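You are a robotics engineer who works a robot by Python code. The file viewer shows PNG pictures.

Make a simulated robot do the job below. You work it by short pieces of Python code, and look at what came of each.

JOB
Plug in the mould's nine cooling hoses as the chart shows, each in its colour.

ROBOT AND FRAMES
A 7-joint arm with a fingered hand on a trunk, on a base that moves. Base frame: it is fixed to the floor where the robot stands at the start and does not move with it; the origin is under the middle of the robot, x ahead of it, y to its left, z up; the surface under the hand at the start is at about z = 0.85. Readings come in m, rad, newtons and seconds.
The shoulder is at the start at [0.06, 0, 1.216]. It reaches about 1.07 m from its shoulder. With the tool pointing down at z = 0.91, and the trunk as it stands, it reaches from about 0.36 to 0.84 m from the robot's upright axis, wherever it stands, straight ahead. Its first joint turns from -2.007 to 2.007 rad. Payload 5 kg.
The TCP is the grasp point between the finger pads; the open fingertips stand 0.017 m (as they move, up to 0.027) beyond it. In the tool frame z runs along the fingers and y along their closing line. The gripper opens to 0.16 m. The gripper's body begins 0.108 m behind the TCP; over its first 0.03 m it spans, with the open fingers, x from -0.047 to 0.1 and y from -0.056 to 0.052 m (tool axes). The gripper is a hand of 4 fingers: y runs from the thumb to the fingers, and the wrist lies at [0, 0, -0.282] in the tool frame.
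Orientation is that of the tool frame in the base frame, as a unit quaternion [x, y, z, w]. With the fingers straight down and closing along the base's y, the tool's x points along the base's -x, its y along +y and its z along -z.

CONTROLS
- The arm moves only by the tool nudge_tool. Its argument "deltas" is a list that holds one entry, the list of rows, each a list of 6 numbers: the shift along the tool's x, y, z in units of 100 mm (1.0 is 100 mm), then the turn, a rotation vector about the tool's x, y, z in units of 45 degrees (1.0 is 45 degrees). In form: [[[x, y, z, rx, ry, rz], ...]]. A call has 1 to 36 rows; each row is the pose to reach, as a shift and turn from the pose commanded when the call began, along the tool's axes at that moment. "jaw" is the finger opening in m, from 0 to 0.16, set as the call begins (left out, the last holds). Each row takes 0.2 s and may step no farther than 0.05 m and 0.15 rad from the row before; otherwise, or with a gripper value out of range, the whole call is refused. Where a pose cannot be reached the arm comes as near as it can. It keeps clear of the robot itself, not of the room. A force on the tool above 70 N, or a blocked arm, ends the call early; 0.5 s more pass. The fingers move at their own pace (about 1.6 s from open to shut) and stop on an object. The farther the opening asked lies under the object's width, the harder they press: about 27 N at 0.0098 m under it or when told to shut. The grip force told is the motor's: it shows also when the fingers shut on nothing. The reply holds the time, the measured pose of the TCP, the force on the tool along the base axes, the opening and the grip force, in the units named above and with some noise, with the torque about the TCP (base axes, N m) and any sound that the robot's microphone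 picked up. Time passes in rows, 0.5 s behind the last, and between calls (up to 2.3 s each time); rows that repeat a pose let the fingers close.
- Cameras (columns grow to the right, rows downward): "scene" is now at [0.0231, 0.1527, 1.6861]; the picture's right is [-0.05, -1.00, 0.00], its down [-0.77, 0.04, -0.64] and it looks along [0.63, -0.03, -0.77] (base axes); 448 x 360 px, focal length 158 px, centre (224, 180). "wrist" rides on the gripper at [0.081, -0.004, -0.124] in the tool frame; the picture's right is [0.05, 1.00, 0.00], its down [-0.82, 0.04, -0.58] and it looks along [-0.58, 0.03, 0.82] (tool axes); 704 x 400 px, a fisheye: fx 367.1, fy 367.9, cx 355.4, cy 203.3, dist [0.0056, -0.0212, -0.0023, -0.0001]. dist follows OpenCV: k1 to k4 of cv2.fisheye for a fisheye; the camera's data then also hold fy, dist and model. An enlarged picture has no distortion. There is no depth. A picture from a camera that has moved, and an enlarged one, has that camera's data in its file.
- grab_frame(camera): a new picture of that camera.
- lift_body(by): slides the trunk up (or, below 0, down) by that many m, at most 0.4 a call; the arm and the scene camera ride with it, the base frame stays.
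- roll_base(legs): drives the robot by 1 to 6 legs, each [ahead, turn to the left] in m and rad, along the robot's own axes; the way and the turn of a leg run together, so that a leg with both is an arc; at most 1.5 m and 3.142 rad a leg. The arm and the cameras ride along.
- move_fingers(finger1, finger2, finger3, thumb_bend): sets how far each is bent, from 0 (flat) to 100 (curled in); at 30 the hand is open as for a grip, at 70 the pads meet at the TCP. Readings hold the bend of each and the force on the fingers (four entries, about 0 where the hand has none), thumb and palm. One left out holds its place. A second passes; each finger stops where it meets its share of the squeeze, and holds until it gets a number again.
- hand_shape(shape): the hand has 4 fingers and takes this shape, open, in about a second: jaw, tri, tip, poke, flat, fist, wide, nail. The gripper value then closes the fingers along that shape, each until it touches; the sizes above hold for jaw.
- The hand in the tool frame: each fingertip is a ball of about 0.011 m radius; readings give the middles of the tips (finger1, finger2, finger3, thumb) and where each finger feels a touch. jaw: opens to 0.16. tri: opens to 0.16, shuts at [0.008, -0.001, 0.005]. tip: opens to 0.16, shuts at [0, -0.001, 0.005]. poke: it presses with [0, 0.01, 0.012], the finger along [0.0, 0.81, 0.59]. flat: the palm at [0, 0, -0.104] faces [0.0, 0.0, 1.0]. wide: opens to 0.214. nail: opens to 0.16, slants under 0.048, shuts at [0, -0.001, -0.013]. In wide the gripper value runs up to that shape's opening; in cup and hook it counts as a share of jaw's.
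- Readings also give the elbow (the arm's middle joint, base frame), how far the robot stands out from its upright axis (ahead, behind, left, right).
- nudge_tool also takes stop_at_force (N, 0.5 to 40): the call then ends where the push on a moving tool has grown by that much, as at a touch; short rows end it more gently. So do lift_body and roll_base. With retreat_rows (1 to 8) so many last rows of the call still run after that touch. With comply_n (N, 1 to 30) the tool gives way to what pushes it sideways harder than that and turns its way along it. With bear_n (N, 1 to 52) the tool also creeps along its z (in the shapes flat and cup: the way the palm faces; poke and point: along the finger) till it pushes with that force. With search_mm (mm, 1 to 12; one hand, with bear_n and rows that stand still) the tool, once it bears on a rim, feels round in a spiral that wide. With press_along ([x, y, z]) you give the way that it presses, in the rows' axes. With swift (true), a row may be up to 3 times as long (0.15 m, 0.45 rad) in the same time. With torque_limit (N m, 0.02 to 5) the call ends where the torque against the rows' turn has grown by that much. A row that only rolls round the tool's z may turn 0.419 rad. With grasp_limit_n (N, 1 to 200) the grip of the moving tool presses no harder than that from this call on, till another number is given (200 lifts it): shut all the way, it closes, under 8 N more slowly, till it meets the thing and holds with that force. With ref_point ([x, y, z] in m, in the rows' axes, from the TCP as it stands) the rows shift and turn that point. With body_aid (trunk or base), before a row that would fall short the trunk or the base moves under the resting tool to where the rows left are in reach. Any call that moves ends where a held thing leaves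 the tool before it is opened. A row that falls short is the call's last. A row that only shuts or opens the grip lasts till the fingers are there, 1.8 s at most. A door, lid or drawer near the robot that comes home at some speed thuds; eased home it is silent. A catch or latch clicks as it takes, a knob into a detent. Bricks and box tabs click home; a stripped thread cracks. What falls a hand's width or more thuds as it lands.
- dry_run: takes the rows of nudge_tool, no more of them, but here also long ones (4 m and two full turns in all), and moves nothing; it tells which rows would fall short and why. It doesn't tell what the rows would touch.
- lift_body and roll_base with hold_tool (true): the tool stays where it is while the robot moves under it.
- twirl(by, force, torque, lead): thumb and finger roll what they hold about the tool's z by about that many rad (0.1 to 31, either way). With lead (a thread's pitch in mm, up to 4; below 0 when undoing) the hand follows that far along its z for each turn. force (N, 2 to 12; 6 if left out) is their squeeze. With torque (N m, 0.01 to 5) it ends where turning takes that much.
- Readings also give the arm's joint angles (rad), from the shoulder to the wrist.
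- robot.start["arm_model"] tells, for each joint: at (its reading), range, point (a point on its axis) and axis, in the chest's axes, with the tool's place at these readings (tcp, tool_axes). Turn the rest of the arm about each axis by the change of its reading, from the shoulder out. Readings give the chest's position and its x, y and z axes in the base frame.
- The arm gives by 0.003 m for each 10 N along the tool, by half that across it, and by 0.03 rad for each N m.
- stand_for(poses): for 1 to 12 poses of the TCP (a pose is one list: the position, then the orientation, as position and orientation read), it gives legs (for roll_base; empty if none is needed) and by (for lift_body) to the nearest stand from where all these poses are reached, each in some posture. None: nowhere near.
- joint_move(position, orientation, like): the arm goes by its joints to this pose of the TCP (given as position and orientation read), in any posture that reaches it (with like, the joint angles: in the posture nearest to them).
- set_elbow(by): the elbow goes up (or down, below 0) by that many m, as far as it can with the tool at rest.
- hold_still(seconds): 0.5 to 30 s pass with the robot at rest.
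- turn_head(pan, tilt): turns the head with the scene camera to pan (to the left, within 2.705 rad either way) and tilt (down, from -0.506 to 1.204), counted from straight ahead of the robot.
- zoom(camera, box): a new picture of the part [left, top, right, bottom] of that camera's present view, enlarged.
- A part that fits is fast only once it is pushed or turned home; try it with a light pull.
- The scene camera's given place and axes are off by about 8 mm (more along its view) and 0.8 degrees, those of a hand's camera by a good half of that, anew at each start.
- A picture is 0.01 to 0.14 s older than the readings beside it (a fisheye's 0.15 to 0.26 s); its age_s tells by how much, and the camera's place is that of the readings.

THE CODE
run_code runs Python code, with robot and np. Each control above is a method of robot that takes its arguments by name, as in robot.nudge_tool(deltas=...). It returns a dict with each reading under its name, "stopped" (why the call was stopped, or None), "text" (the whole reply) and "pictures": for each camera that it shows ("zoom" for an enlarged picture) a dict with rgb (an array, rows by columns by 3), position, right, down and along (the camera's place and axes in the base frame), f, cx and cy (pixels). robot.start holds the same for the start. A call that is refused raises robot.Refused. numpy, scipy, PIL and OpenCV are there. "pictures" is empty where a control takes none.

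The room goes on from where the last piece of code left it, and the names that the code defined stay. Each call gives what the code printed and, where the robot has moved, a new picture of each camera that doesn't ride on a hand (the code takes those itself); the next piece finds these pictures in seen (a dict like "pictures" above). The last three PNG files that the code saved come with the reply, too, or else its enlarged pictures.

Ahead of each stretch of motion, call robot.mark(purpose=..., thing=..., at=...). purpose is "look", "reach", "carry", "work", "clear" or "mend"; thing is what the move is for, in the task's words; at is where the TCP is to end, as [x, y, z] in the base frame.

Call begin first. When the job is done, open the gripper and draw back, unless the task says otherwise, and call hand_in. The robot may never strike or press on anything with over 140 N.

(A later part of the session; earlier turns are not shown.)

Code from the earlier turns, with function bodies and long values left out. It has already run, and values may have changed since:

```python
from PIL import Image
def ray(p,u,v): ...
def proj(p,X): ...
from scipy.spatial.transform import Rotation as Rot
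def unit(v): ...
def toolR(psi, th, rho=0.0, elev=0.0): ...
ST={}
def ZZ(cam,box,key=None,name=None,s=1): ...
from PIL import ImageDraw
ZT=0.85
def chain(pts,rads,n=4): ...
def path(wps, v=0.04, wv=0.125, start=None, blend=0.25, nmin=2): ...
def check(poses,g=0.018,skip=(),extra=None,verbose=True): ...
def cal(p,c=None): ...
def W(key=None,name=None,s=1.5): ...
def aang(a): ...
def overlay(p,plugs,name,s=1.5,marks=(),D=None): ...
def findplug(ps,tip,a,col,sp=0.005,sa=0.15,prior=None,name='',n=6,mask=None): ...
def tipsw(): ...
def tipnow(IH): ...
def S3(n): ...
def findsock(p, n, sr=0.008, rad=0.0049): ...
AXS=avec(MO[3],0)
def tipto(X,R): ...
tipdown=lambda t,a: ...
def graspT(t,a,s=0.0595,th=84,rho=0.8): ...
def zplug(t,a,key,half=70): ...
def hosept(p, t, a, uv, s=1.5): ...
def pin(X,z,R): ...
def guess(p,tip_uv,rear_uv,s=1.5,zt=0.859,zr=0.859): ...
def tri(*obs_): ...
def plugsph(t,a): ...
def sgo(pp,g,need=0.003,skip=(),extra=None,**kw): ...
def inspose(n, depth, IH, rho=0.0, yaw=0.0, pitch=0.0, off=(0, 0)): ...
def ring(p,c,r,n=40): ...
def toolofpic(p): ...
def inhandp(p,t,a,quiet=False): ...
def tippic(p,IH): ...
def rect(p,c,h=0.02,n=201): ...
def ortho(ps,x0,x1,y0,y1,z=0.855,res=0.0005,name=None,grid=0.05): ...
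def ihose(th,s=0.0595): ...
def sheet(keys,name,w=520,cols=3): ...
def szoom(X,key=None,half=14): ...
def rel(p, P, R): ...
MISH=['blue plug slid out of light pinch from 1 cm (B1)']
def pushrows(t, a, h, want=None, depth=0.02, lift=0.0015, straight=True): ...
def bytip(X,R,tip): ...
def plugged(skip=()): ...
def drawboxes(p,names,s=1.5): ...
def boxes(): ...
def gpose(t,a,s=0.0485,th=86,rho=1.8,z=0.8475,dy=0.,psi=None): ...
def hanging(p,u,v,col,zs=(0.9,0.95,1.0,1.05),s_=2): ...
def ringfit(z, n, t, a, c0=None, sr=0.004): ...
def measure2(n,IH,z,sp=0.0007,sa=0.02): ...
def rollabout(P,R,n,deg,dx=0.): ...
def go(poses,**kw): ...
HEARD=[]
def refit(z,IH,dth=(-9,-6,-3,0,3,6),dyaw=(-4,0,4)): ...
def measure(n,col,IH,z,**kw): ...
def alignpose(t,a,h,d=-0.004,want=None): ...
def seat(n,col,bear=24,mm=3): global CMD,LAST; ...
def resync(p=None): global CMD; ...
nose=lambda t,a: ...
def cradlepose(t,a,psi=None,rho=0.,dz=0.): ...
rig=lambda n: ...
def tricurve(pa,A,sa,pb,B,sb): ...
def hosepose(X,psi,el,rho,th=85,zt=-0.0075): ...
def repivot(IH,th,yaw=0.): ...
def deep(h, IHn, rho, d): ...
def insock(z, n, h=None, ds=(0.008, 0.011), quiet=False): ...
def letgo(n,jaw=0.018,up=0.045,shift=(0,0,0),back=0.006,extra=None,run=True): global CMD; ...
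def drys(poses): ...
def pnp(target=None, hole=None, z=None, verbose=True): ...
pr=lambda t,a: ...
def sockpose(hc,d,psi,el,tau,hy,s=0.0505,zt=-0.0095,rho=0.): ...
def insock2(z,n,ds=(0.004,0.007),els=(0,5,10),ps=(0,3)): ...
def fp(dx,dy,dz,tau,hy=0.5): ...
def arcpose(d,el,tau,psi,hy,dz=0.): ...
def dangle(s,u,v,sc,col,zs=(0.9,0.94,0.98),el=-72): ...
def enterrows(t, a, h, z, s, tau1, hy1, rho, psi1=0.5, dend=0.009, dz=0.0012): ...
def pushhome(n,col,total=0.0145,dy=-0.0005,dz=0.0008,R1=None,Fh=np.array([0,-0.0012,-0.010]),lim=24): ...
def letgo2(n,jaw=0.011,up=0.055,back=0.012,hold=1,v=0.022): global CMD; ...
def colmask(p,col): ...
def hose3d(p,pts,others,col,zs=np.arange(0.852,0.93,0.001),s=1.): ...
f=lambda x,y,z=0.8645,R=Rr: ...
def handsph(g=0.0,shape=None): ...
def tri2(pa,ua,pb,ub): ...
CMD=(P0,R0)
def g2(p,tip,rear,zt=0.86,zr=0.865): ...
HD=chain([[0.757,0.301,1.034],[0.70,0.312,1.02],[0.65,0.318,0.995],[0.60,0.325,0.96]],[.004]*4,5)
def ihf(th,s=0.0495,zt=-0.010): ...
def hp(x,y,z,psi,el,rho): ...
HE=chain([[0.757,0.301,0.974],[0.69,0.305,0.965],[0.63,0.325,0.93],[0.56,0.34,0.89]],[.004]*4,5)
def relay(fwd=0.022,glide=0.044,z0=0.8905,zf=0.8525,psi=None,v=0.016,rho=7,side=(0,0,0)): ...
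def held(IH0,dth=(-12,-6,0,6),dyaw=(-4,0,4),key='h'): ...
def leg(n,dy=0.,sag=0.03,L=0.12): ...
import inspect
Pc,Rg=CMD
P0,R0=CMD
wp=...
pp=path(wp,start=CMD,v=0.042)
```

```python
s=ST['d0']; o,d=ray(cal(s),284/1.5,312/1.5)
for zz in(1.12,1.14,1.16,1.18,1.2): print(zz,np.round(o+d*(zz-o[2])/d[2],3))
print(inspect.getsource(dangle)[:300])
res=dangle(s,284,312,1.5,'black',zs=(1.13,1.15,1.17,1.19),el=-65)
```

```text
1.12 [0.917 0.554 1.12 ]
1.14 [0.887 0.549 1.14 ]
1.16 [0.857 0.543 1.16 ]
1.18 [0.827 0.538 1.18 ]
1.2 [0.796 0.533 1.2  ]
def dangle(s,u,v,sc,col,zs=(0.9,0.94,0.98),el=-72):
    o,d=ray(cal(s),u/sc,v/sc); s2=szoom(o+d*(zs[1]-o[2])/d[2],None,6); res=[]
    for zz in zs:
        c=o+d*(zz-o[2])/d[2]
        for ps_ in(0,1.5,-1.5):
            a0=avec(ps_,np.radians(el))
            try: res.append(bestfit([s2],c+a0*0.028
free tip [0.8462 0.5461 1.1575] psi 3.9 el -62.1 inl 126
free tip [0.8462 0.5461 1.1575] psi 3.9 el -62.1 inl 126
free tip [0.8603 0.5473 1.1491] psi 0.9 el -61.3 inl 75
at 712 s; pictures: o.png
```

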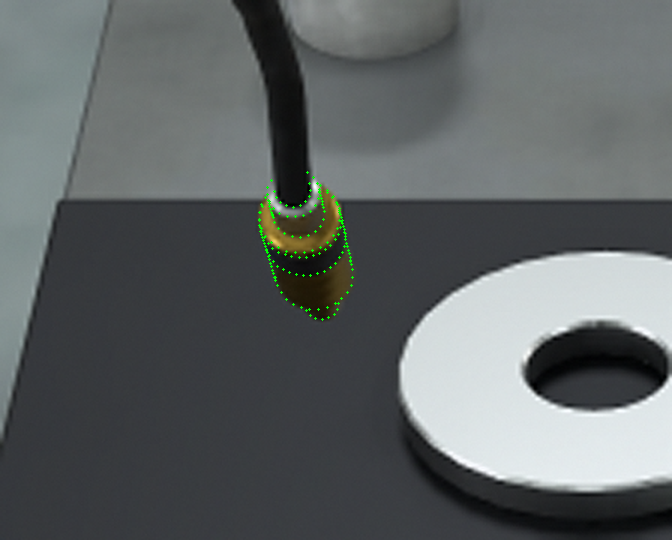

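```python
wp=[(np.array([0.856,0.594,1.40]),toolR(14,80,0,38)),(np.array([0.856,0.598,1.365]),toolR(14,80,0,38)),(np.array([0.843,0.59,1.315]),toolR(14,80,0,30)),(np.array([0.815,0.562,1.26]),toolR(12,80,0,18)),(np.array([0.775,0.515,1.20]),toolR(8,80,0,8))]
pp=path(wp,start=CMD,v=0.026,blend=0.2); drys(pp)
r=sgo(pp,0.0,0.01,exact=True)
z=ZZ('scene',[165,100,235,156],'d1','z.png',1.5); w=W('w3','w.png',1.5)
```

```text
dry: every row is in reach
14 rows; ik err 0.0001 q [-0.11  0.61  0.46  1.21 -0.77  1.29 -1.46] 
  clear: [(0.0867, ('f1', 'top'), 13), (0.091, ('f3', 'top'), 13), (0.0981, ('th', 'top'), 13), (0.099, ('f2', 'top'), 13), (0.1023, ('f3', 'postL'), 13), (0.1044, ('f1', 'mould'), 13)]
t 717.6 pos [0.7779, 0.5148, 1.1989] F [0.1, -1.1, -0.6] T [0.0, 0.01, 0.0] gap 0.0 gf 27.4 q [-0.105, 0.618, 0.482, 1.208, -0.784, 1.29, -1.457] stopped None
  > touch: [-, [-0.0073, 0.0042, -0.0102], -, [-0.0081, -0.0057, -0.0109]]
  > joints allow a turn about the tool's z of: [5.934, -1.571]
  err mm [ 2.9 -0.2 -1.1] deg 0.37
at 718 s; pictures: scene, z.png, w.png
```

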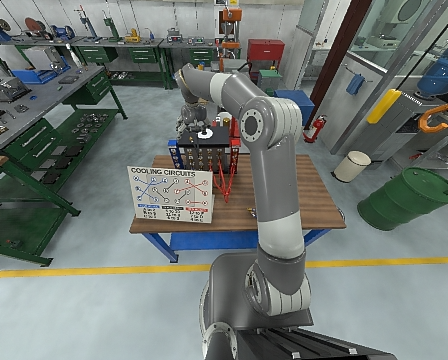

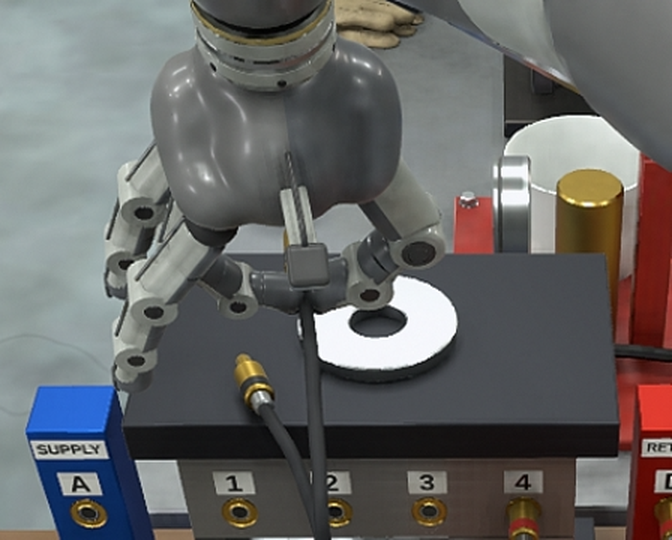

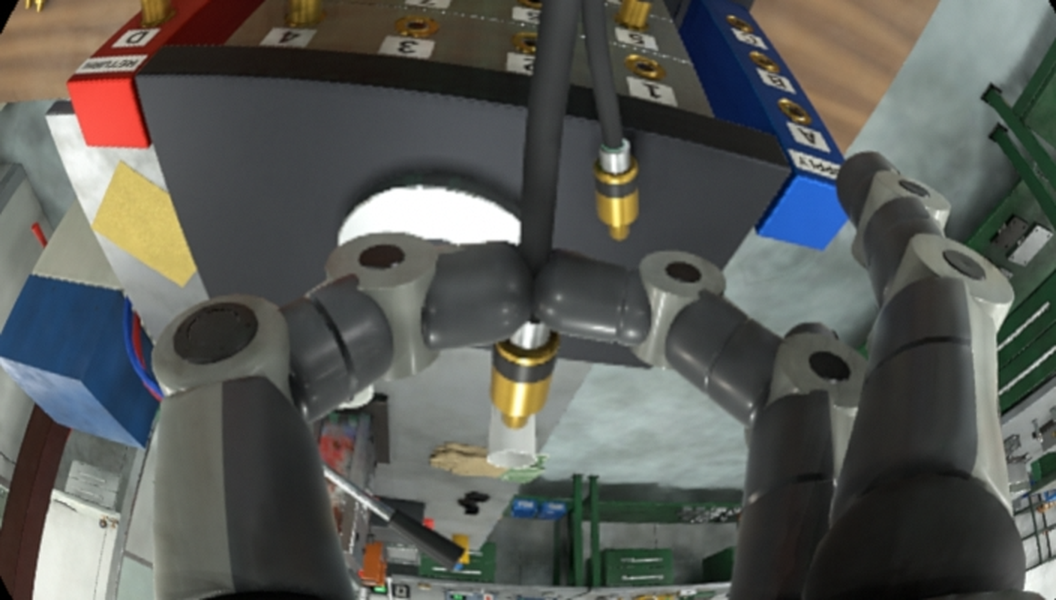

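```python
w=ST['w3']; ZTOP=1.104
ontop=lambda t,a:[(t[2]-a[2]*.028-ZTOP-.009)/.0007,a[2]/.05]
t0,a0=guess(w,(620,240),(613,145),s=1.5,zt=1.113,zr=1.113); z=zplug(t0,a0,'f0',55)
tf,af=findplug([z],t0,a0,'black',prior=ontop,name='free'); overlay(z,[(tf,af)],'o.png',1); print('joint',np.round(tf-af*0.052,4))
s=ZZ('scene',[160,110,230,190],'d2','z.png',1.6)
```

```text
len 0.05736620814828244
free tip [0.8398 0.567  1.1194] psi 19.8 el 0.0 inl (93, 577)
joint [0.7909 0.5493 1.1194]
at 718 s; pictures: o.png, z.png
```

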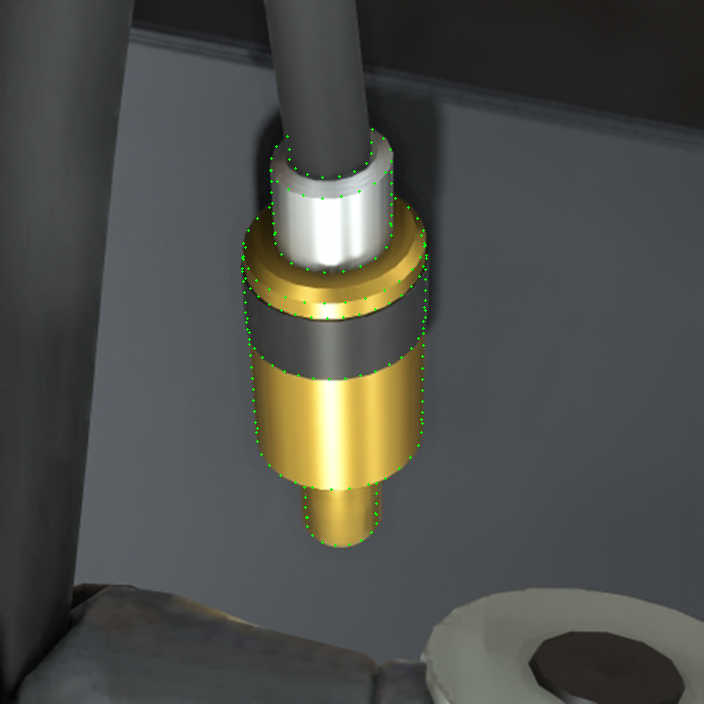

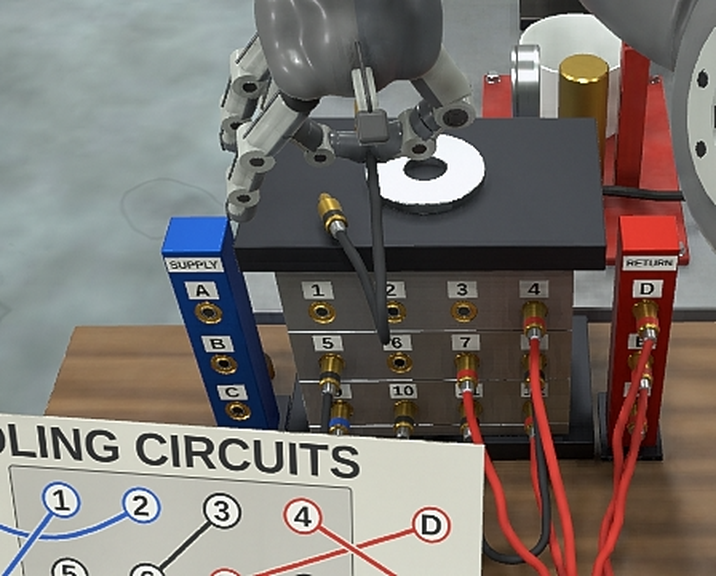

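```python
from scipy.optimize import minimize
def restshape(L,sp,N):
    # hairpin in the hand's plane: starts at the held joint going back (-x), returns on the left (+y)
    r=sp/2; leg_=(L-np.pi*r)/2; ss=np.linspace(0,L,N+1); P=[]
    for s in ss:
        if s<leg_: P.append([-s,0,0])
        elif s<leg_+np.pi*r: f=(s-leg_)/r; P.append([-leg_-r*np.sin(f),r-r*np.cos(f),0])
        else: P.append([-(L-s),sp,0])
    return np.array(P)
class Hose:
    def __init__(s,L=0.312,sp=0.051,N=10,k=0.03,mh=0.3,side=1,kj=1.):
        s.P=restshape(L,sp,N)*[1,side,1]; s.D=np.diff(s.P,axis=0); s.N=N; s.k=k; s.mh=mh; s.kj=kj; s.x=np.zeros(3*N)
    def fk(s,x,P0,R0,rigid0=True):
        rv=x.reshape(-1,3); Rs=Rot.from_rotvec(rv).as_matrix(); R=R0; p=P0; out=[p]; RR=[]
        for i in range(s.N):
            if i>0 or not rigid0: R=R@Rs[i]
            p=p+R@s.D[i]; out.append(p); RR.append(R)
        return np.array(out),RR
    def solve(s,P0,R0,target=None,load=1.,obs=None,rigid0=True,x0=None,K=3000.):
        # forces in plug weights, lengths in m
        def E(x):
            X,_=s.fk(x,P0,R0,rigid0); e=0.5*s.k*(x@x)+s.mh*((X[1:,2]+X[:-1,2])/2).mean()
            if target is None: e+=load*X[-1,2]
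            else: e+=0.5*K*np.nansum((X[-1]-target)**2)
            if obs is not None: e+=obs(X)
            return e*100
        r=minimize(E,s.x if x0 is None else x0,method='BFGS',options=dict(gtol=1e-4,maxiter=600)); s.x=r.x; X,RR=s.fk(r.x,P0,R0,rigid0)
        F=None if target is None else np.nan_to_num(K*(X[-1]-target))
        return X,F
def Rh(psi,el,rho=0): return Rot.from_euler('ZYX',[psi,-el,rho],degrees=True).as_matrix()
for k in(0.02,0.035,0.05,0.07,0.1):
    H=Hose(k=k); X,_=H.solve(np.array([0.008,0,0.012]),Rh(0,43)); d=unit(X[-1]-X[-2]); print(k,'joint',np.round(X[-1],3),'end el %.0f'%np.degrees(np.arcsin(d[2])),'min x %.3f'%X[:,0].min())
print('seen joint',np.round(res[0]-res[1]*0.052-np.array([0.8312,0.5421,1.43]),3))
```

```text
0.02 joint [-0.024  0.002 -0.282] end el -89 min x -0.025
0.035 joint [-0.029  0.004 -0.277] end el -88 min x -0.032
0.05 joint [-0.033  0.007 -0.272] end el -86 min x -0.039
0.07 joint [-0.036  0.011 -0.266] end el -82 min x -0.048
0.1 joint [-0.038  0.018 -0.255] end el -78 min x -0.062
seen joint [-0.009  0.002 -0.227]
at 718 s; pictures: none, as the robot has not moved
```

```python
for L in(0.312,0.29):
  for k in(0.1,0.15,0.2,0.3,0.45):
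    H=Hose(L=L,k=k); X,_=H.solve(np.array([0.0,0,0.009]),Rh(0,43)); d=unit(X[-1]-X[-2]); print(L,k,'joint',np.round(X[-1],3),'end el %.0f'%np.degrees(np.arcsin(d[2])),'min x %.3f'%X[:,0].min(),'max y %.3f'%X[:,1].max())
print([k for k in ST.keys()][-60:])
s=ST['d0']; im=Image.fromarray(s['rgb']).resize((672,int(672*s['rgb'].shape[0]/s['rgb'].shape[1]))); 
H=Hose(L=0.3,k=0.2); X,_=H.solve(np.array([0.8312,0.5421,1.439]),Rh(10,43)); d=ImageDraw.Draw(im)
for u,v in proj(cal(s),X)*1.5: d.ellipse([u-2,v-2,u+2,v+2],fill='lime')
im.save('o.png')
```

```text
0.312 0.1 joint [-0.046  0.018 -0.258] end el -78 min x -0.070 max y 0.018
0.312 0.15 joint [-0.045  0.029 -0.241] end el -70 min x -0.087 max y 0.029
0.312 0.2 joint [-0.041  0.038 -0.225] end el -64 min x -0.099 max y 0.038
0.312 0.3 joint [-0.027  0.05  -0.197] end el -52 min x -0.110 max y 0.050
0.312 0.45 joint [-0.009  0.059 -0.163] end el -39 min x -0.116 max y 0.059
0.29 0.1 joint [-0.044  0.019 -0.239] end el -76 min x -0.067 max y 0.019
0.29 0.15 joint [-0.042  0.03  -0.222] end el -68 min x -0.082 max y 0.030
0.29 0.2 joint [-0.037  0.038 -0.207] end el -61 min x -0.093 max y 0.038
0.29 0.3 joint [-0.024  0.05  -0.18 ] end el -50 min x -0.103 max y 0.050
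0.29 0.45 joint [-0.006  0.059 -0.148] end el -36 min x -0.107 max y 0.059
['d2', 'd3', 'd4', 'd5', 'v18', 'sA', 'sB', 'a1', 'a1z', 'a1k', 'sR', 'a2z', 'a2', 'a3', 'a4', 'a5', 'a6', 'a7', 'a8', 'a9', 'a9z', 'a9o', 'b1', 'b2', 'b3', 'b4', 'b5', 'b6', 'b7', 'b8', 'b9', 'b10', 'c1', 'sK', 'sB2', 'sB3', 'c2', 'c3', 'c4', 'c5', 'c6', 'e1', 'e2', 'e3', 'f1z', 'f1', 'f2', 'f3', 'f4', 'f5', 'h', 'h1', 'h2', 'h3', 'i1', 'k3', 'k3b', 'k3c', 'd0', 'f0']
at 718 s; pictures: o.png
```

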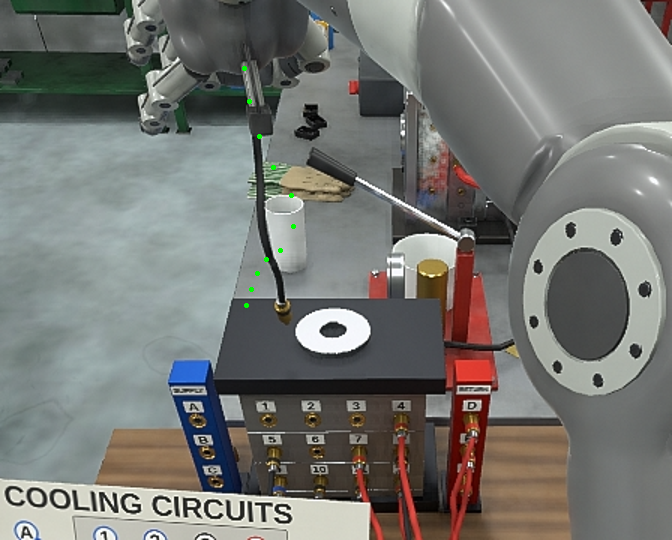

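```python
for L in(0.312,0.29):
  for k in(0.15,0.2,0.3,0.45):
    H=Hose(L=L,k=k); X,_=H.solve(np.array([0.0,0,0.009]),Rh(0,43,-90)); d=unit(X[-1]-X[-2]); print(L,k,'joint',np.round(X[-1],3),'end el %.0f'%np.degrees(np.arcsin(d[2])),'min x %.3f'%X[:,0].min(),'max y %.3f'%X[:,1].max())
s=ST['d0']; im=Image.fromarray(s['rgb']).resize((672,int(672*s['rgb'].shape[0]/s['rgb'].shape[1]))); 
H=Hose(L=0.312,k=0.3); X,_=H.solve(np.array([0.8312,0.5421,1.439]),Rh(10,43,-90)); d=ImageDraw.Draw(im)
for u,v in proj(cal(s),X)*1.5: d.ellipse([u-2,v-2,u+2,v+2],fill='lime')
im.save('o.png')
```

```text
0.312 0.15 joint [-0.03  0.   -0.24] end el -71 min x -0.100 max y 0.000
0.312 0.2 joint [-0.024 -0.    -0.227] end el -64 min x -0.106 max y 0.000
0.312 0.3 joint [-0.011 -0.    -0.207] end el -53 min x -0.111 max y 0.000
0.312 0.45 joint [ 0.006 -0.    -0.183] end el -40 min x -0.112 max y 0.000
0.29 0.15 joint [-0.027  0.    -0.221] end el -69 min x -0.093 max y 0.000
0.29 0.2 joint [-0.02 -0.   -0.21] end el -62 min x -0.098 max y 0.000
0.29 0.3 joint [-0.007 -0.    -0.191] end el -51 min x -0.102 max y 0.000
0.29 0.45 joint [ 0.009 -0.    -0.168] end el -37 min x -0.103 max y 0.000
at 718 s; pictures: o.png
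```

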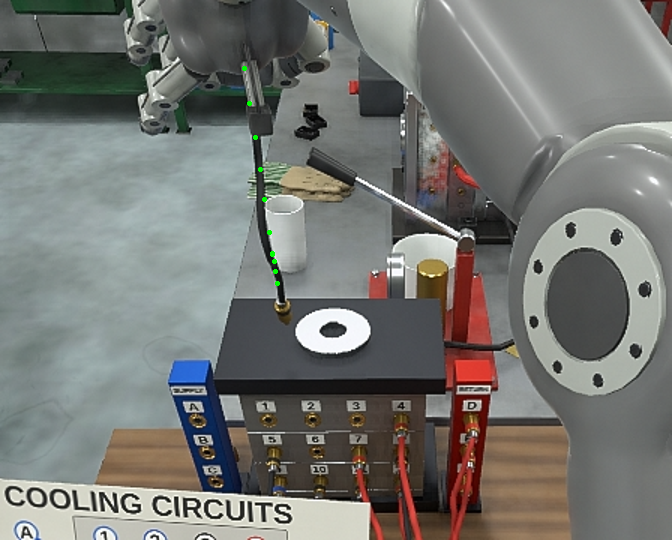

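```python
def pull(Pn,psi,el,J,k=0.23,L=0.312,sp=0.051,verbose=True):
    best=None
    for rho in np.arange(-90,91,15):
        H=Hose(L=L,sp=sp,k=k); X,F=H.solve(np.array(Pn),Rh(psi,el,rho),target=np.array(J)); e=0.5*k*(H.x@H.x)+H.mh*((X[1:,2]+X[:-1,2])/2).mean()
        if best is None or e<best[0]: best=(e,rho,X,F)
    e,rho,X,F=best; d=unit(X[-1]-X[-2])
    if verbose: print('hand',np.round(Pn,3),psi,el,'joint',np.round(J,3),'twist',rho,'F',np.round(F,2),'ratio %.2f'%(np.hypot(*F[:2])/max(1-F[2],1e-3)),'end psi %.0f el %.0f'%tuple(np.degrees(aang(d))),'minx %.3f'%X[:,0].min())
    return X,F
pull([0.777,0.515,1.208],8,14,[0.792,0.55,1.113])
pull([0.777,0.515,1.208],8,14,[0.82,0.59,1.113])
pull([0.72,0.46,1.11],0,0,[0.792,0.56,1.113])
pull([0.72,0.516,0.974],0,0,[0.792,0.56,1.113])
pull([0.756,0.516,0.974],0,0,[0.792,0.56,1.113])
pull([0.72,0.456,1.034],0,0,[0.792,0.56,1.113])
pull([0.756,0.456,1.034],0,0,[0.792,0.56,1.113]);
```

```text
hand [0.777 0.515 1.208] 8 14 joint [0.792 0.55  1.113] twist -75 F [-0.28 -0.16  0.18] ratio 0.39 end psi 17 el -4 minx 0.653
hand [0.777 0.515 1.208] 8 14 joint [0.82  0.59  1.113] twist -60 F [-1.02 -0.59  0.28] ratio 1.64 end psi 22 el -1 minx 0.678
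hand [0.72 0.46 1.11] 0 0 joint [0.792 0.56  1.113] twist 0 F [-1.84 -0.52 -0.19] ratio 1.60 end psi 5 el 6 minx 0.631
hand [0.72  0.516 0.974] 0 0 joint [0.792 0.56  1.113] twist 75 F [-1.99 -0.37 -1.28] ratio 0.89 end psi 6 el 22 minx 0.637
hand [0.756 0.516 0.974] 0 0 joint [0.792 0.56  1.113] twist 75 F [-1.31 -0.33 -1.14] ratio 0.63 end psi 8 el 26 minx 0.652
hand [0.72  0.456 1.034] 0 0 joint [0.792 0.56  1.113] twist 30 F [-1.92 -0.72 -0.76] ratio 1.17 end psi 11 el 14 minx 0.634
hand [0.756 0.456 1.034] 0 0 joint [0.792 0.56  1.113] twist 30 F [-1.23 -0.66 -0.68] ratio 0.83 end psi 14 el 18 minx 0.649
at 718 s; pictures: none, as the robot has not moved
```

```python
s=ZZ('scene',[190,135,245,205],'sred','z.png',1.6); w0=ST['w0']
im=Image.fromarray(s['rgb']); print(im.size)
pts=[(566,235),(568,180),(566,120),(562,60),(559,10)]
X4=hose3d(w0,pts,[s],'red',zs=np.arange(0.99,1.045,0.001),s=1.6)
print('HD',np.round(HD[::4,:3],3)); print('HE',np.round(HE[::4,:3],3))
```

```text
(448, 360)
(566, 235) [0.7484 0.3972 1.038 ] score 4.0 [1.038]
(568, 180) [0.7452 0.3974 1.01  ] score 4.0 [1.01]
(566, 120) [0.7278 0.3953 0.995 ] score 4.0 [0.995]
(562, 60) [0.7006 0.3923 1.    ] score 4.0 [1.0]
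(559, 10) [0.6805 0.3902 1.004 ] score 4.0 [1.004]
HD [[0.757 0.301 1.034]
 [0.711 0.31  1.023]
 [0.67  0.316 1.005]
 [0.63  0.321 0.981]]
HE [[0.757 0.301 0.974]
 [0.703 0.304 0.967]
 [0.654 0.317 0.944]
 [0.602 0.331 0.914]]
at 718 s; pictures: z.png
```

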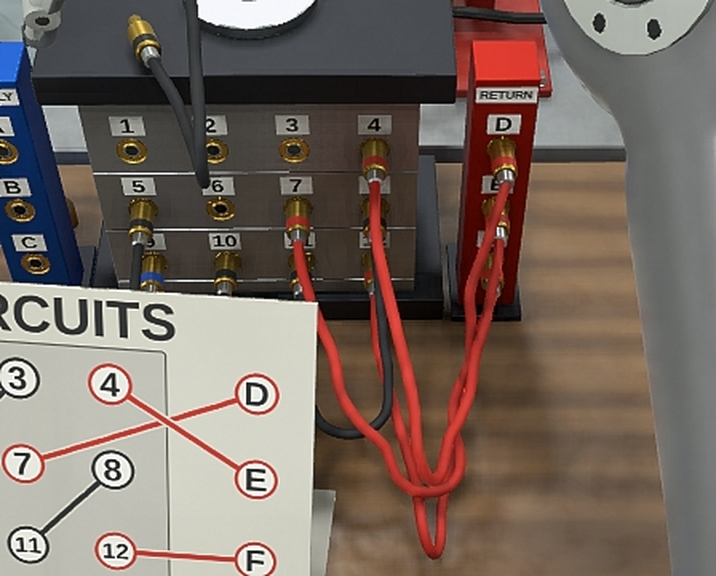

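```python
H4=chain([[0.756,0.396,1.034],[0.72,0.394,1.029],[0.68,0.39,1.015],[0.64,0.383,0.995],[0.60,0.372,0.97]],[.004]*5,5)
H7=chain([[0.756,0.456,0.974],[0.72,0.452,0.972],[0.68,0.44,0.965],[0.64,0.425,0.955],[0.60,0.40,0.945]],[.004]*5,5)
def segs(P,r): P=np.array(P,float); return [(P[i],P[i+1],r) for i in range(len(P)-1)]
def plugsegs(n): c=S3(n); return [(c-AXS*0.003,c-AXS*0.022,0.009),(c-AXS*0.022,c-AXS*0.036,0.0058)]
def segdist(A,B,C,D):
    # distances between segments AB (n) and CD (m)
    d1=(B-A)[:,None]; d2=(D-C)[None]; r=A[:,None]-C[None]; a=(d1*d1).sum(-1); e=(d2*d2).sum(-1); f=(d2*r).sum(-1); c=(d1*r).sum(-1); b=(d1*d2).sum(-1)
    den=a*e-b*b+1e-16; s=np.clip((b*f-c*e)/den,0,1); t=np.clip((b*s+f)/e,0,1); s=np.clip((b*t-c)/a,0,1)
    return np.linalg.norm(r+d1*s[...,None]-d2*t[...,None],axis=-1)
class Hose2:
    # rod with a free twist at the root and a softly jointed plug; forces in plug weights
    def __init__(s,L=0.312,sp=0.051,N=10,k=0.23,mh=0.3,obs=(),kj=0.008):
        s.D=np.diff(restshape(L,sp,N),axis=0); s.N=N; s.k=k; s.mh=mh; s.kj=kj; s.x=np.zeros(3*N+3); s.x[0]=-np.pi/2; s.setobs(obs)
    def setobs(s,obs): s.C=np.array([o[0] for o in obs]); s.Dd=np.array([o[1] for o in obs]); s.r=np.array([o[2] for o in obs])
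    def fk(s,x,P0,R0):
        rv=x.reshape(-1,3).copy(); rv[0,1:]=0; Rs=Rot.from_rotvec(rv).as_matrix(); R=R0; p=P0; out=[p]
        for i in range(s.N): R=R@Rs[i]; p=p+R@s.D[i]; out.append(p)
        a=(R@Rs[s.N])[:,0]; return np.array(out),a
    def solve(s,P0,R0,it=150):
        def E(x):
            X,a=s.fk(x,P0,R0); e=0.5*s.k*(x[3:-3]@x[3:-3])+0.5*s.kj*(x[-3:]@x[-3:])+1e-4*(x[1]**2+x[2]**2)+s.mh*((X[1:,2]+X[:-1,2])/2).mean()+X[-1,2]+a[2]*0.024
            J=X[-1]; A=np.vstack([X[:-1],J+a*0.003,J+a*0.017,J+a*0.035]); B=np.vstack([X[1:],J+a*0.017,J+a*0.031,J+a*0.048]); rr=np.r_[[0.004]*s.N,0.0058,0.009,0.004]
            if len(s.r): pen=np.maximum(rr[:,None]+s.r[None]-segdist(A,B,s.C,s.Dd),0); e+=0.5*2500*(pen**2).sum()
            e+=0.5*2500*(np.maximum(B[:,0]+rr-0.795,0)**2).sum()+0.5*2500*(np.maximum(ZT-B[:,2]+rr,0)**2).sum()
            return e*100
        x=s.x.copy()
        for _ in range(it//10):
            r=minimize(E,x,method='L-BFGS-B',bounds=[(v-0.03,v+0.03) for v in x],options=dict(maxiter=25))
            if np.abs(r.x-x).max()<0.002: x=r.x; break
            x=r.x
        s.x=x; return s.fk(x,P0,R0)
OBS=segs([[0.756,0.396,1.034],[0.72,0.394,1.029],[0.68,0.39,1.015],[0.64,0.383,0.995],[0.60,0.372,0.97]],.004)+segs([[0.756,0.456,0.974],[0.72,0.452,0.972],[0.68,0.44,0.965],[0.64,0.425,0.955],[0.60,0.40,0.945]],.004)+segs(HD[::4,:3],.004)+sum([plugsegs(n) for n in('4','D','8','7','E')],[])
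import time; t_=time.time()
H=Hose2(obs=OBS); H.solve(np.array([0.72,0.355,1.30]),Rh(0,0),it=600)
way=np.array([[0.72,0.355,1.30],[0.72,0.355,1.17],[0.72,0.42,1.16],[0.72,0.48,1.12],[0.72,0.516,1.05],[0.72,0.516,0.974],[0.756,0.516,0.974]])
SIM=[]
for i in range(len(way)-1):
    n=int(np.ceil(np.linalg.norm(way[i+1]-way[i])/0.01))
    for j in range(1,n+1): Pn=way[i]+(way[i+1]-way[i])*j/n; X,a=H.solve(Pn,Rh(0,0),it=40)
    X,a=H.solve(Pn,Rh(0,0),it=100); SIM.append((X,a)); print(np.round(Pn,3),'joint',np.round(X[-1],3),'plug el %.0f'%np.degrees(np.arcsin(a[2])),'apex',np.round(X[5],3),'leg-6cm',np.round(X[-3],3),'%.0fs'%(time.time()-t_))
```

```text
[0.72  0.355 1.17 ] joint [0.652 0.355 0.992] plug el -84 apex [0.58  0.355 1.124] leg-6cm [0.625 0.355 1.048] 3s
[0.72 0.42 1.16] joint [0.653 0.417 0.982] plug el -84 apex [0.58  0.42  1.114] leg-6cm [0.626 0.418 1.038] 8s
[0.72 0.48 1.12] joint [0.652 0.48  0.942] plug el -84 apex [0.58  0.48  1.074] leg-6cm [0.625 0.48  0.998] 14s
[0.72  0.516 1.05 ] joint [0.666 0.516 0.897] plug el -64 apex [0.576 0.516 1.017] leg-6cm [0.629 0.516 0.947] 20s
[0.72  0.516 0.974] joint [0.702 0.516 0.867] plug el -16 apex [0.577 0.516 0.945] leg-6cm [0.646 0.516 0.895] 40s
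[0.756 0.516 0.974] joint [0.738 0.516 0.867] plug el -16 apex [0.613 0.516 0.945] leg-6cm [0.682 0.516 0.895] 40s
at 718 s; pictures: none, as the robot has not moved
```

```python
def solve2(s,P0,R0,it=12,b=0.006):
    def E(x):
        X,a=s.fk(x,P0,R0); e=0.5*s.k*(x[3:-3]@x[3:-3])+0.5*s.kj*(x[-3:]@x[-3:])+1e-4*(x[1]**2+x[2]**2)+s.mh*((X[1:,2]+X[:-1,2])/2).mean()+X[-1,2]+a[2]*0.024
        J=X[-1]; A=np.vstack([X[:-1],J+a*0.003,J+a*0.017,J+a*0.035]); B=np.vstack([X[1:],J+a*0.017,J+a*0.031,J+a*0.048]); rr=np.r_[[0.004]*s.N,0.0058,0.009,0.004]
        pen=np.maximum(rr[:,None]+s.r[None]-segdist(A,B,s.C,s.Dd),0); e+=0.5*1500*(pen**2).sum()
        e+=0.5*1500*(np.maximum(B[:,0]+rr-0.795,0)**2).sum()+0.5*1500*(np.maximum(ZT-B[:,2]+rr,0)**2).sum()
        return e*100
    x=s.x.copy(); bb=np.full(len(x),b); bb[0]=b*2.5; bb[-3:]=b*8
    for _ in range(it):
        r=minimize(E,x,method='L-BFGS-B',bounds=list(zip(x-bb,x+bb)),options=dict(maxiter=12)); dx=np.abs((r.x-x)/bb).max(); x=r.x
        if dx<0.2: break
    s.x=x; return s.fk(x,P0,R0)
def simway(H,way,step=0.004,it=4):
    out=[]; t_=time.time()
    for i in range(len(way)-1):
        n=int(np.ceil(max(np.linalg.norm(way[i+1,:3]-way[i,:3])/step,abs(way[i+1,3]-way[i,3])/1.5)))
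        for j in range(1,n+1): q=way[i]+(way[i+1]-way[i])*j/n; X,a=solve2(H,q[:3],Rh(0,q[3]),it=it)
        X,a=solve2(H,q[:3],Rh(0,q[3]),it=20); out.append((X,a)); print(np.round(q,3),'joint',np.round(X[-1],3),'plug psi %.0f el %.0f'%tuple(np.degrees(aang(a))),'apex',np.round(X[5],3),'leg-6cm',np.round(X[-3],3),'%.0fs'%(time.time()-t_),flush=True)
    return out
way=np.array([[0.765,0.36,1.24,25],[0.765,0.36,1.20,25],[0.75,0.43,1.17,15],[0.72,0.49,1.12,5],[0.72,0.516,1.05,0],[0.72,0.516,0.974,0],[0.756,0.516,0.974,0]])
H=Hose2(obs=OBS); H.solve(way[0,:3]+[0,0,0.1],Rh(0,way[0,3]),it=600)
SIM=simway(H,way)
```

```text
[ 0.765  0.36   1.2   25.   ] joint [0.72  0.36  0.988] plug psi -0 el -83 apex [0.64  0.36  1.116] leg-6cm [0.691 0.36  1.043] 1s
[ 0.75  0.43  1.17 15.  ] joint [0.696 0.374 0.982] plug psi -24 el -83 apex [0.617 0.411 1.105] leg-6cm [0.667 0.387 1.035] 28s
[0.72 0.49 1.12 5.  ] joint [0.637 0.373 0.994] plug psi -62 el -77 apex [0.575 0.474 1.087] leg-6cm [0.613 0.414 1.034] 53s
[0.72  0.516 1.05  0.   ] joint [0.674 0.409 0.923] plug psi -28 el -81 apex [0.586 0.465 1.03 ] leg-6cm [0.641 0.427 0.973] 87s
[0.72  0.516 0.974 0.   ] joint [0.713 0.469 0.869] plug psi 38 el -19 apex [0.621 0.428 0.974] leg-6cm [0.68  0.444 0.916] 123s
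[0.756 0.516 0.974 0.   ] joint [0.736 0.468 0.871] plug psi 32 el -21 apex [0.644 0.439 0.98 ] leg-6cm [0.702 0.447 0.919] 135s
at 718 s; pictures: none, as the robot has not moved
```

```python
L_=[]
for k,p in ST.items():
    if isinstance(p,dict) and 'meta' in p:
        m=p['meta']; R=Rot.from_quat(m['orientation']).as_matrix() if 'orientation' in m else np.eye(3)
        L_.append((m.get('time',0),k,p.get('cam'),p['rgb'].shape[:2],np.round(m['position'],3).tolist(),round(float(np.degrees(np.arctan2(-R[1,0],-R[0,0]))))))
L_.sort(key=lambda o:o[0])
for l in L_:
    if l[4][1]>0.45 and l[4][2]<1.15: print(l)
print(HEARD)
```

```text
(0, 'w72', 'wrist', (400, 704), [0.719, 0.576, 0.904], -1)
(0, 'z72', 'wrist', (704, 704), [0.719, 0.576, 0.904], -1)
(0, 's72', 'scene', (360, 448), [0.719, 0.576, 0.904], -1)
(0, 'z73', 'wrist', (704, 704), [0.753, 0.579, 0.904], -1)
(0, 'w74', 'wrist', (400, 704), [0.742, 0.575, 0.942], 0)
(0, 's74', 'scene', (360, 448), [0.742, 0.575, 0.942], 0)
(0, 'w75', 'wrist', (400, 704), [0.677, 0.467, 0.948], -15)
(0, 's75', 'scene', (360, 448), [0.677, 0.467, 0.948], -15)
(0, 'z75', 'wrist', (704, 704), [0.677, 0.467, 0.948], -15)
(0, 's75z', 'scene', (360, 448), [0.677, 0.467, 0.948], -15)
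(0, 'w76', 'wrist', (400, 704), [0.679, 0.51, 0.886], 4)
(0, 's76', 'scene', (360, 448), [0.679, 0.51, 0.886], 4)
(0, 'z76', 'wrist', (704, 704), [0.679, 0.51, 0.886], 4)
(0, 's76z', 'scene', (360, 448), [0.679, 0.51, 0.886], 4)
(0, 'w77', 'wrist', (400, 704), [0.688, 0.476, 0.872], 3)
(0, 'z77', 'wrist', (704, 704), [0.688, 0.476, 0.872], 3)
(0, 'w78', 'wrist', (400, 704), [0.688, 0.473, 0.85], 3)
(0, 'z78', 'wrist', (704, 704), [0.688, 0.473, 0.85], 3)
(0, 'z79', 'wrist', (704, 704), [0.689, 0.473, 0.85], 3)
(0, 'z80', 'wrist', (704, 704), [0.687, 0.456, 0.899], 3)
(0, 'w80', 'wrist', (400, 704), [0.687, 0.456, 0.899], 3)
(0, 'w82', 'wrist', (400, 704), [0.718, 0.459, 0.904], 0)
(0, 'z82', 'wrist', (704, 704), [0.718, 0.459, 0.904], 0)
(0, 's82', 'scene', (360, 448), [0.718, 0.459, 0.904], 0)
(0, 'z83', 'wrist', (704, 704), [0.738, 0.462, 0.902], 0)
(0, 'w83', 'wrist', (400, 704), [0.738, 0.462, 0.902], 0)
(0, 'z84', 'wrist', (704, 704), [0.737, 0.46, 0.904], 0)
(0, 'z85', 'wrist', (704, 704), [0.752, 0.459, 0.906], -2)
(0, 'z86', 'wrist', (704, 704), [0.731, 0.461, 0.905], -5)
(0, 'w92', 'wrist', (400, 704), [0.719, 0.456, 0.902], -4)
(0, 'z92', 'wrist', (704, 704), [0.719, 0.456, 0.902], -4)
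(0, 's92', 'scene', (360, 448), [0.719, 0.456, 0.902], -4)
(0, 'z93', 'wrist', (704, 704), [0.732, 0.455, 0.905], -1)
(0, 'z94', 'wrist', (704, 704), [0.751, 0.455, 0.904], -3)
(0, 'w95', 'wrist', (400, 704), [0.739, 0.451, 0.944], -3)
(0, 's95', 'scene', (360, 448), [0.739, 0.451, 0.944], -3)
(0, 's95z', 'scene', (360, 448), [0.739, 0.451, 0.944], -3)
(0, 'w126', 'wrist', (400, 704), [0.688, 0.761, 1.137], 52)
(0, 's126', 'scene', (360, 448), [0.688, 0.761, 1.137], 52)
(0, 'w127', 'wrist', (400, 704), [0.72, 0.517, 0.935], 0)
(0, 'z127', 'wrist', (704, 704), [0.72, 0.517, 0.935], 0)
(0, 'z128', 'wrist', (704, 704), [0.718, 0.515, 0.907], -1)
(0, 'z129', 'wrist', (704, 704), [0.734, 0.517, 0.906], -1)
(0, 'z130', 'wrist', (704, 704), [0.754, 0.518, 0.906], -2)
(0, 'w130', 'wrist', (400, 704), [0.754, 0.518, 0.906], -2)
(0, 'w131', 'wrist', (400, 704), [0.726, 0.521, 0.964], -2)
(0, 'z131', 'wrist', (704, 704), [0.726, 0.521, 0.964], -2)
(0, 'w132', 'wrist', (400, 704), [0.683, 0.622, 0.933], 72)
(0, 'z132', 'wrist', (704, 704), [0.683, 0.622, 0.933], 72)
(0, 'z133', 'wrist', (704, 704), [0.683, 0.619, 0.859], 76)
(0, 'w133', 'wrist', (400, 704), [0.683, 0.619, 0.859], 76)
(0, 'z134', 'wrist', (704, 704), [0.683, 0.619, 0.856], 76)
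(0, 'w134', 'wrist', (400, 704), [0.683, 0.619, 0.856], 76)
(0, 'w135', 'wrist', (400, 704), [0.688, 0.654, 0.917], 76)
(0, 'z136', 'wrist', (704, 704), [0.685, 0.658, 0.857], 78)
(0, 'w136', 'wrist', (400, 704), [0.685, 0.658, 0.857], 78)
(0, 'z137', 'wrist', (704, 704), [0.691, 0.676, 0.853], 74)
(0, 'w137', 'wrist', (400, 704), [0.691, 0.676, 0.853], 74)
(0, 'z138', 'wrist', (704, 704), [0.691, 0.676, 0.853], 74)
(0, 'w138', 'wrist', (400, 704), [0.691, 0.676, 0.853], 74)
(0, 'z139', 'wrist', (704, 704), [0.695, 0.623, 0.856], 74)
(0, 'w139', 'wrist', (400, 704), [0.695, 0.623, 0.856], 74)
(0, 'z140', 'wrist', (704, 704), [0.692, 0.625, 0.856], 74)
(0, 'w140', 'wrist', (400, 704), [0.703, 0.699, 0.916], 84)
(0, 'z141', 'wrist', (704, 704), [0.686, 0.657, 0.858], 73)
(0, 'w141', 'wrist', (400, 704), [0.686, 0.657, 0.858], 73)
(0, 'z142', 'wrist', (704, 704), [0.688, 0.673, 0.852], 72)
(0, 'w142', 'wrist', (400, 704), [0.688, 0.673, 0.852], 72)
(0, 'z143', 'wrist', (704, 704), [0.688, 0.679, 0.853], 66)
(0, 'z144', 'wrist', (704, 704), [0.683, 0.673, 0.852], 66)
(0, 'z145', 'wrist', (704, 704), [0.686, 0.668, 0.892], 66)
(0, 'w145', 'wrist', (400, 704), [0.686, 0.668, 0.892], 66)
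(0, 'z146', 'wrist', (704, 704), [0.736, 0.575, 0.969], 4)
(0, 'w146', 'wrist', (400, 704), [0.736, 0.575, 0.969], 4)
(0, 'z147', 'wrist', (704, 704), [0.744, 0.573, 0.951], 2)
(0, 'z148', 'wrist', (704, 704), [0.75, 0.574, 0.967], 2)
(0, 'z149', 'wrist', (704, 704), [0.754, 0.576, 0.958], 2)
(0, 'z150', 'wrist', (704, 704), [0.757, 0.572, 0.971], 2)
(0, 'w151', 'wrist', (400, 704), [0.757, 0.572, 0.971], 2)
(0, 'z151', 'wrist', (704, 704), [0.757, 0.572, 0.971], 2)
(0, 's151', 'scene', (360, 448), [0.757, 0.572, 0.971], 2)
(0, 'z151b', 'wrist', (704, 704), [0.757, 0.572, 0.971], 2)
(0, 'z152', 'wrist', (704, 704), [0.755, 0.574, 0.929], 7)
(0, 'z153', 'wrist', (704, 704), [0.756, 0.576, 0.914], 8)
(0, 'z154', 'wrist', (704, 704), [0.74, 0.574, 0.933], 8)
(0, 'z155', 'wrist', (704, 704), [0.744, 0.575, 0.952], 1)
(0, 'z156', 'wrist', (704, 704), [0.744, 0.575, 0.951], 1)
(0, 'z157', 'wrist', (704, 704), [0.749, 0.573, 0.939], 0)
(0, 'z158', 'wrist', (704, 704), [0.757, 0.576, 0.963], 3)
(0, 'z159', 'wrist', (704, 704), [0.764, 0.575, 0.965], 4)
(0, 'w160', 'wrist', (400, 704), [0.736, 0.572, 1.017], 4)
(0, 's160', 'scene', (360, 448), [0.736, 0.572, 1.017], 4)
(0, 'w170', 'wrist', (400, 704), [0.719, 0.458, 0.993], 0)
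(0, 'z170', 'wrist', (704, 704), [0.719, 0.458, 0.993], 0)
(0, 's170', 'scene', (360, 448), [0.719, 0.458, 0.993], 0)
(0, 'z171', 'wrist', (704, 704), [0.72, 0.455, 0.957], 2)
(0, 'z172', 'wrist', (704, 704), [0.741, 0.457, 0.968], 1)
(0, 'z173', 'wrist', (704, 704), [0.752, 0.457, 0.967], 1)
(0, 'w174', 'wrist', (400, 704), [0.731, 0.455, 1.022], 1)
(0, 's174', 'scene', (360, 448), [0.731, 0.455, 1.022], 1)
[(307.4, 'heard: snap'), (425.6, 'heard: snap'), (480.1, 'heard: snap'), (512.0, 'heard: thud'), (586.3, 'heard: snap'), (664.4, 'heard: snap'), (689.3, 'heard: snap')]
at 718 s; pictures: none, as the robot has not moved
```

```python
sheet(['w126','w127','w131','w132','w135','w160'],'sh.png',w=700,cols=2)
ortho([ST['w132']],0.55,0.82,0.48,0.80,z=0.858,res=0.0004,name='o.png')
```

```text
at 718 s; pictures: sh.png, o.png
```

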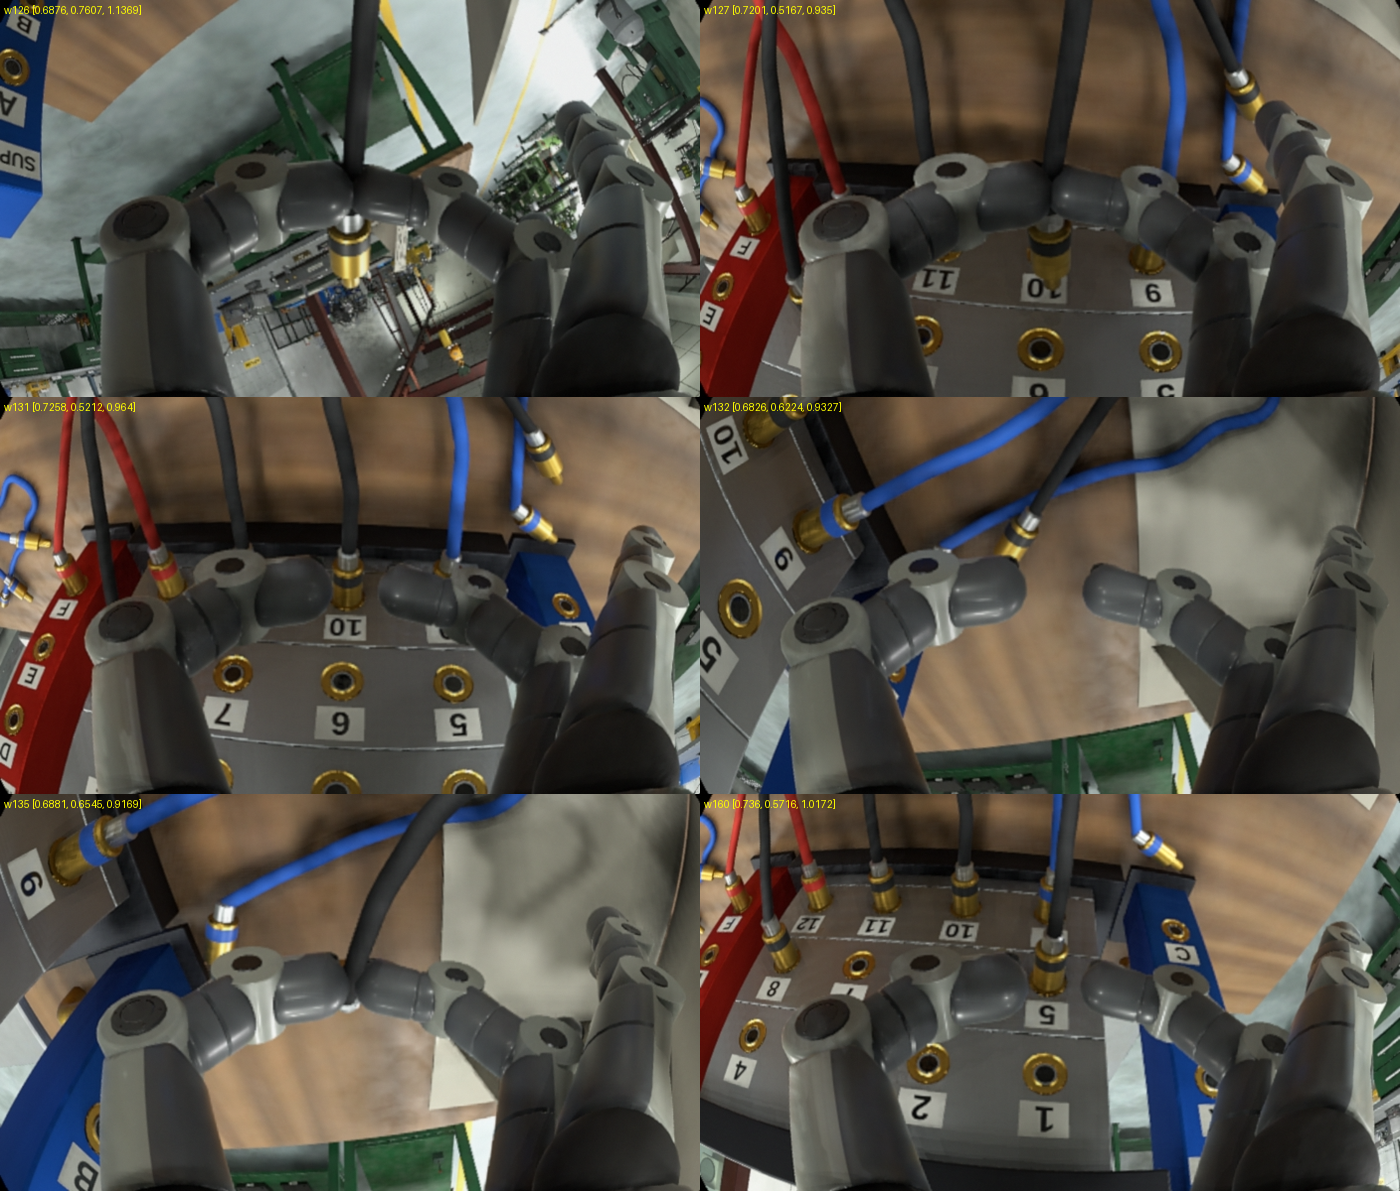

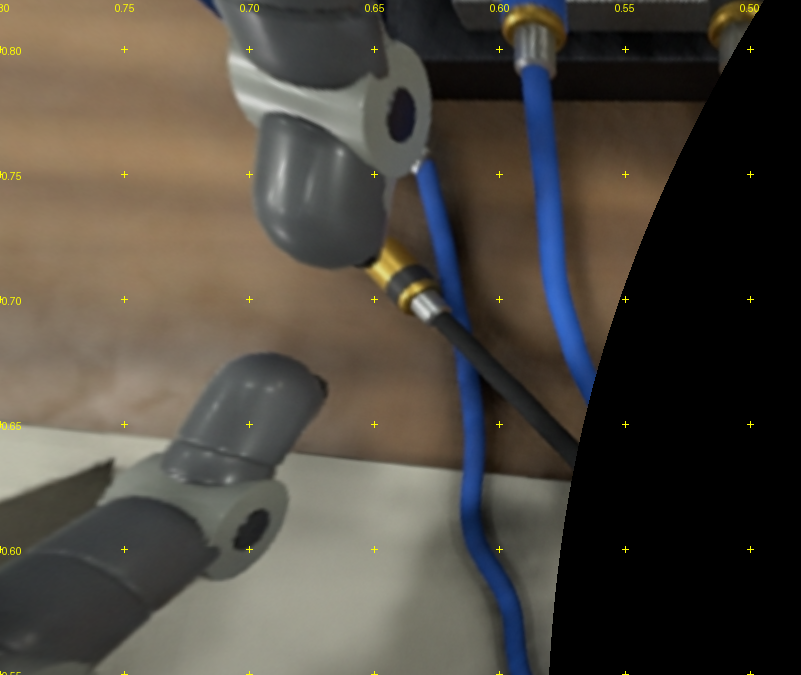

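```python
pull([0.72,0.516,0.914],0,0,[0.69,0.625,0.862])
for J in ([0.69,0.78],[0.72,0.78],[0.74,0.77],[0.75,0.76],[0.76,0.78]):
    pull([0.73,0.671,0.914],0,0,J+[0.859])
print('Y at 6, X in C'); pull([0.72,0.516,0.974],0,0,[0.752,0.671,0.91]); pull([0.735,0.516,0.974],0,0,[0.752,0.671,0.91]);
```

```text
hand [0.72  0.516 0.914] 0 0 joint [0.69  0.625 0.862] twist -30 F [-0.05 -0.33  0.08] ratio 0.36 end psi 37 el -8 minx 0.577
hand [0.73  0.671 0.914] 0 0 joint [0.69  0.78  0.859] twist -30 F [ 0.04 -0.26  0.07] ratio 0.29 end psi 41 el -10 minx 0.585
hand [0.73  0.671 0.914] 0 0 joint [0.72  0.78  0.859] twist -30 F [-0.32 -0.48  0.15] ratio 0.68 end psi 30 el -7 minx 0.594
hand [0.73  0.671 0.914] 0 0 joint [0.74  0.77  0.859] twist -30 F [-0.6  -0.49  0.17] ratio 0.93 end psi 21 el -5 minx 0.602
hand [0.73  0.671 0.914] 0 0 joint [0.75  0.76  0.859] twist -45 F [-0.75 -0.48  0.13] ratio 1.02 end psi 17 el -0 minx 0.607
hand [0.73  0.671 0.914] 0 0 joint [0.76  0.78  0.859] twist -30 F [-1.   -0.68  0.2 ] ratio 1.52 end psi 20 el -3 minx 0.617
Y at 6, X in C
hand [0.72  0.516 0.974] 0 0 joint [0.752 0.671 0.91 ] twist -30 F [-1.25 -1.35  0.39] ratio 3.04 end psi 35 el -8 minx 0.621
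hand [0.735 0.516 0.974] 0 0 joint [0.752 0.671 0.91 ] twist -30 F [-1.   -1.27  0.37] ratio 2.55 end psi 38 el -9 minx 0.626
at 718 s; pictures: none, as the robot has not moved
```

```python
MISH.append('black hose end rested on mould top, lifted off again (would not have stayed)')
A=lambda x,y,z,psi,el,rho=0:(np.array([x,y,z]),toolR(psi,83,rho,el))
wp1=[A(0.795,0.54,1.29,14,24),A(0.812,0.565,1.385,20,35),A(0.805,0.66,1.415,32,35),A(0.785,0.80,1.385,45,35),A(0.775,0.828,1.27,48,35),A(0.772,0.828,1.165,48,33)]
pp=path(wp1,start=CMD,v=0.034,blend=0.25); o=check(pp,0.0,extra=plugged()); drys(pp)
wp2=[A(0.772,0.828,1.10,48,30),A(0.768,0.822,1.02,48,20),A(0.757,0.80,0.965,45,10),A(0.74,0.75,0.93,32,3),A(0.725,0.70,0.912,12,0),A(0.718,0.671,0.906,2,0)]
p2=path(wp2,start=pp[-1],v=0.022); o=check(pp[::2]+p2,0.0,extra=plugged()); drys(pp[::2]+p2[::2])
```

```text
22 rows; ik err 0.0002 q [-0.36  0.91  0.66  1.01 -0.81  0.79 -1.64] 
  clear: [(0.0699, ('f1', 'chart'), 21), (0.097, ('f1', 'top'), 0), (0.0976, ('cam', 'chart'), 21), (0.1059, ('f3', 'top'), 0), (0.111, ('th', 'postL'), 21), (0.1112, ('th', 'top'), 0)]
dry: every row is in reach
29 rows; ik err 0.0002 q [-0.42  1.1   0.38  1.06 -0.81  1.12 -1.03] 
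  clear: [(0.0129, ('th', 'postL'), 22), (0.0223, ('palm', 'postL'), 24), (0.0271, ('th', 'p5'), 28), (0.0377, ('f1', 'table'), 28), (0.0379, ('palm', 'top'), 26), (0.0409, ('cam', 'chart'), 28)]
dry: every row is in reach
at 718 s; pictures: scene
```

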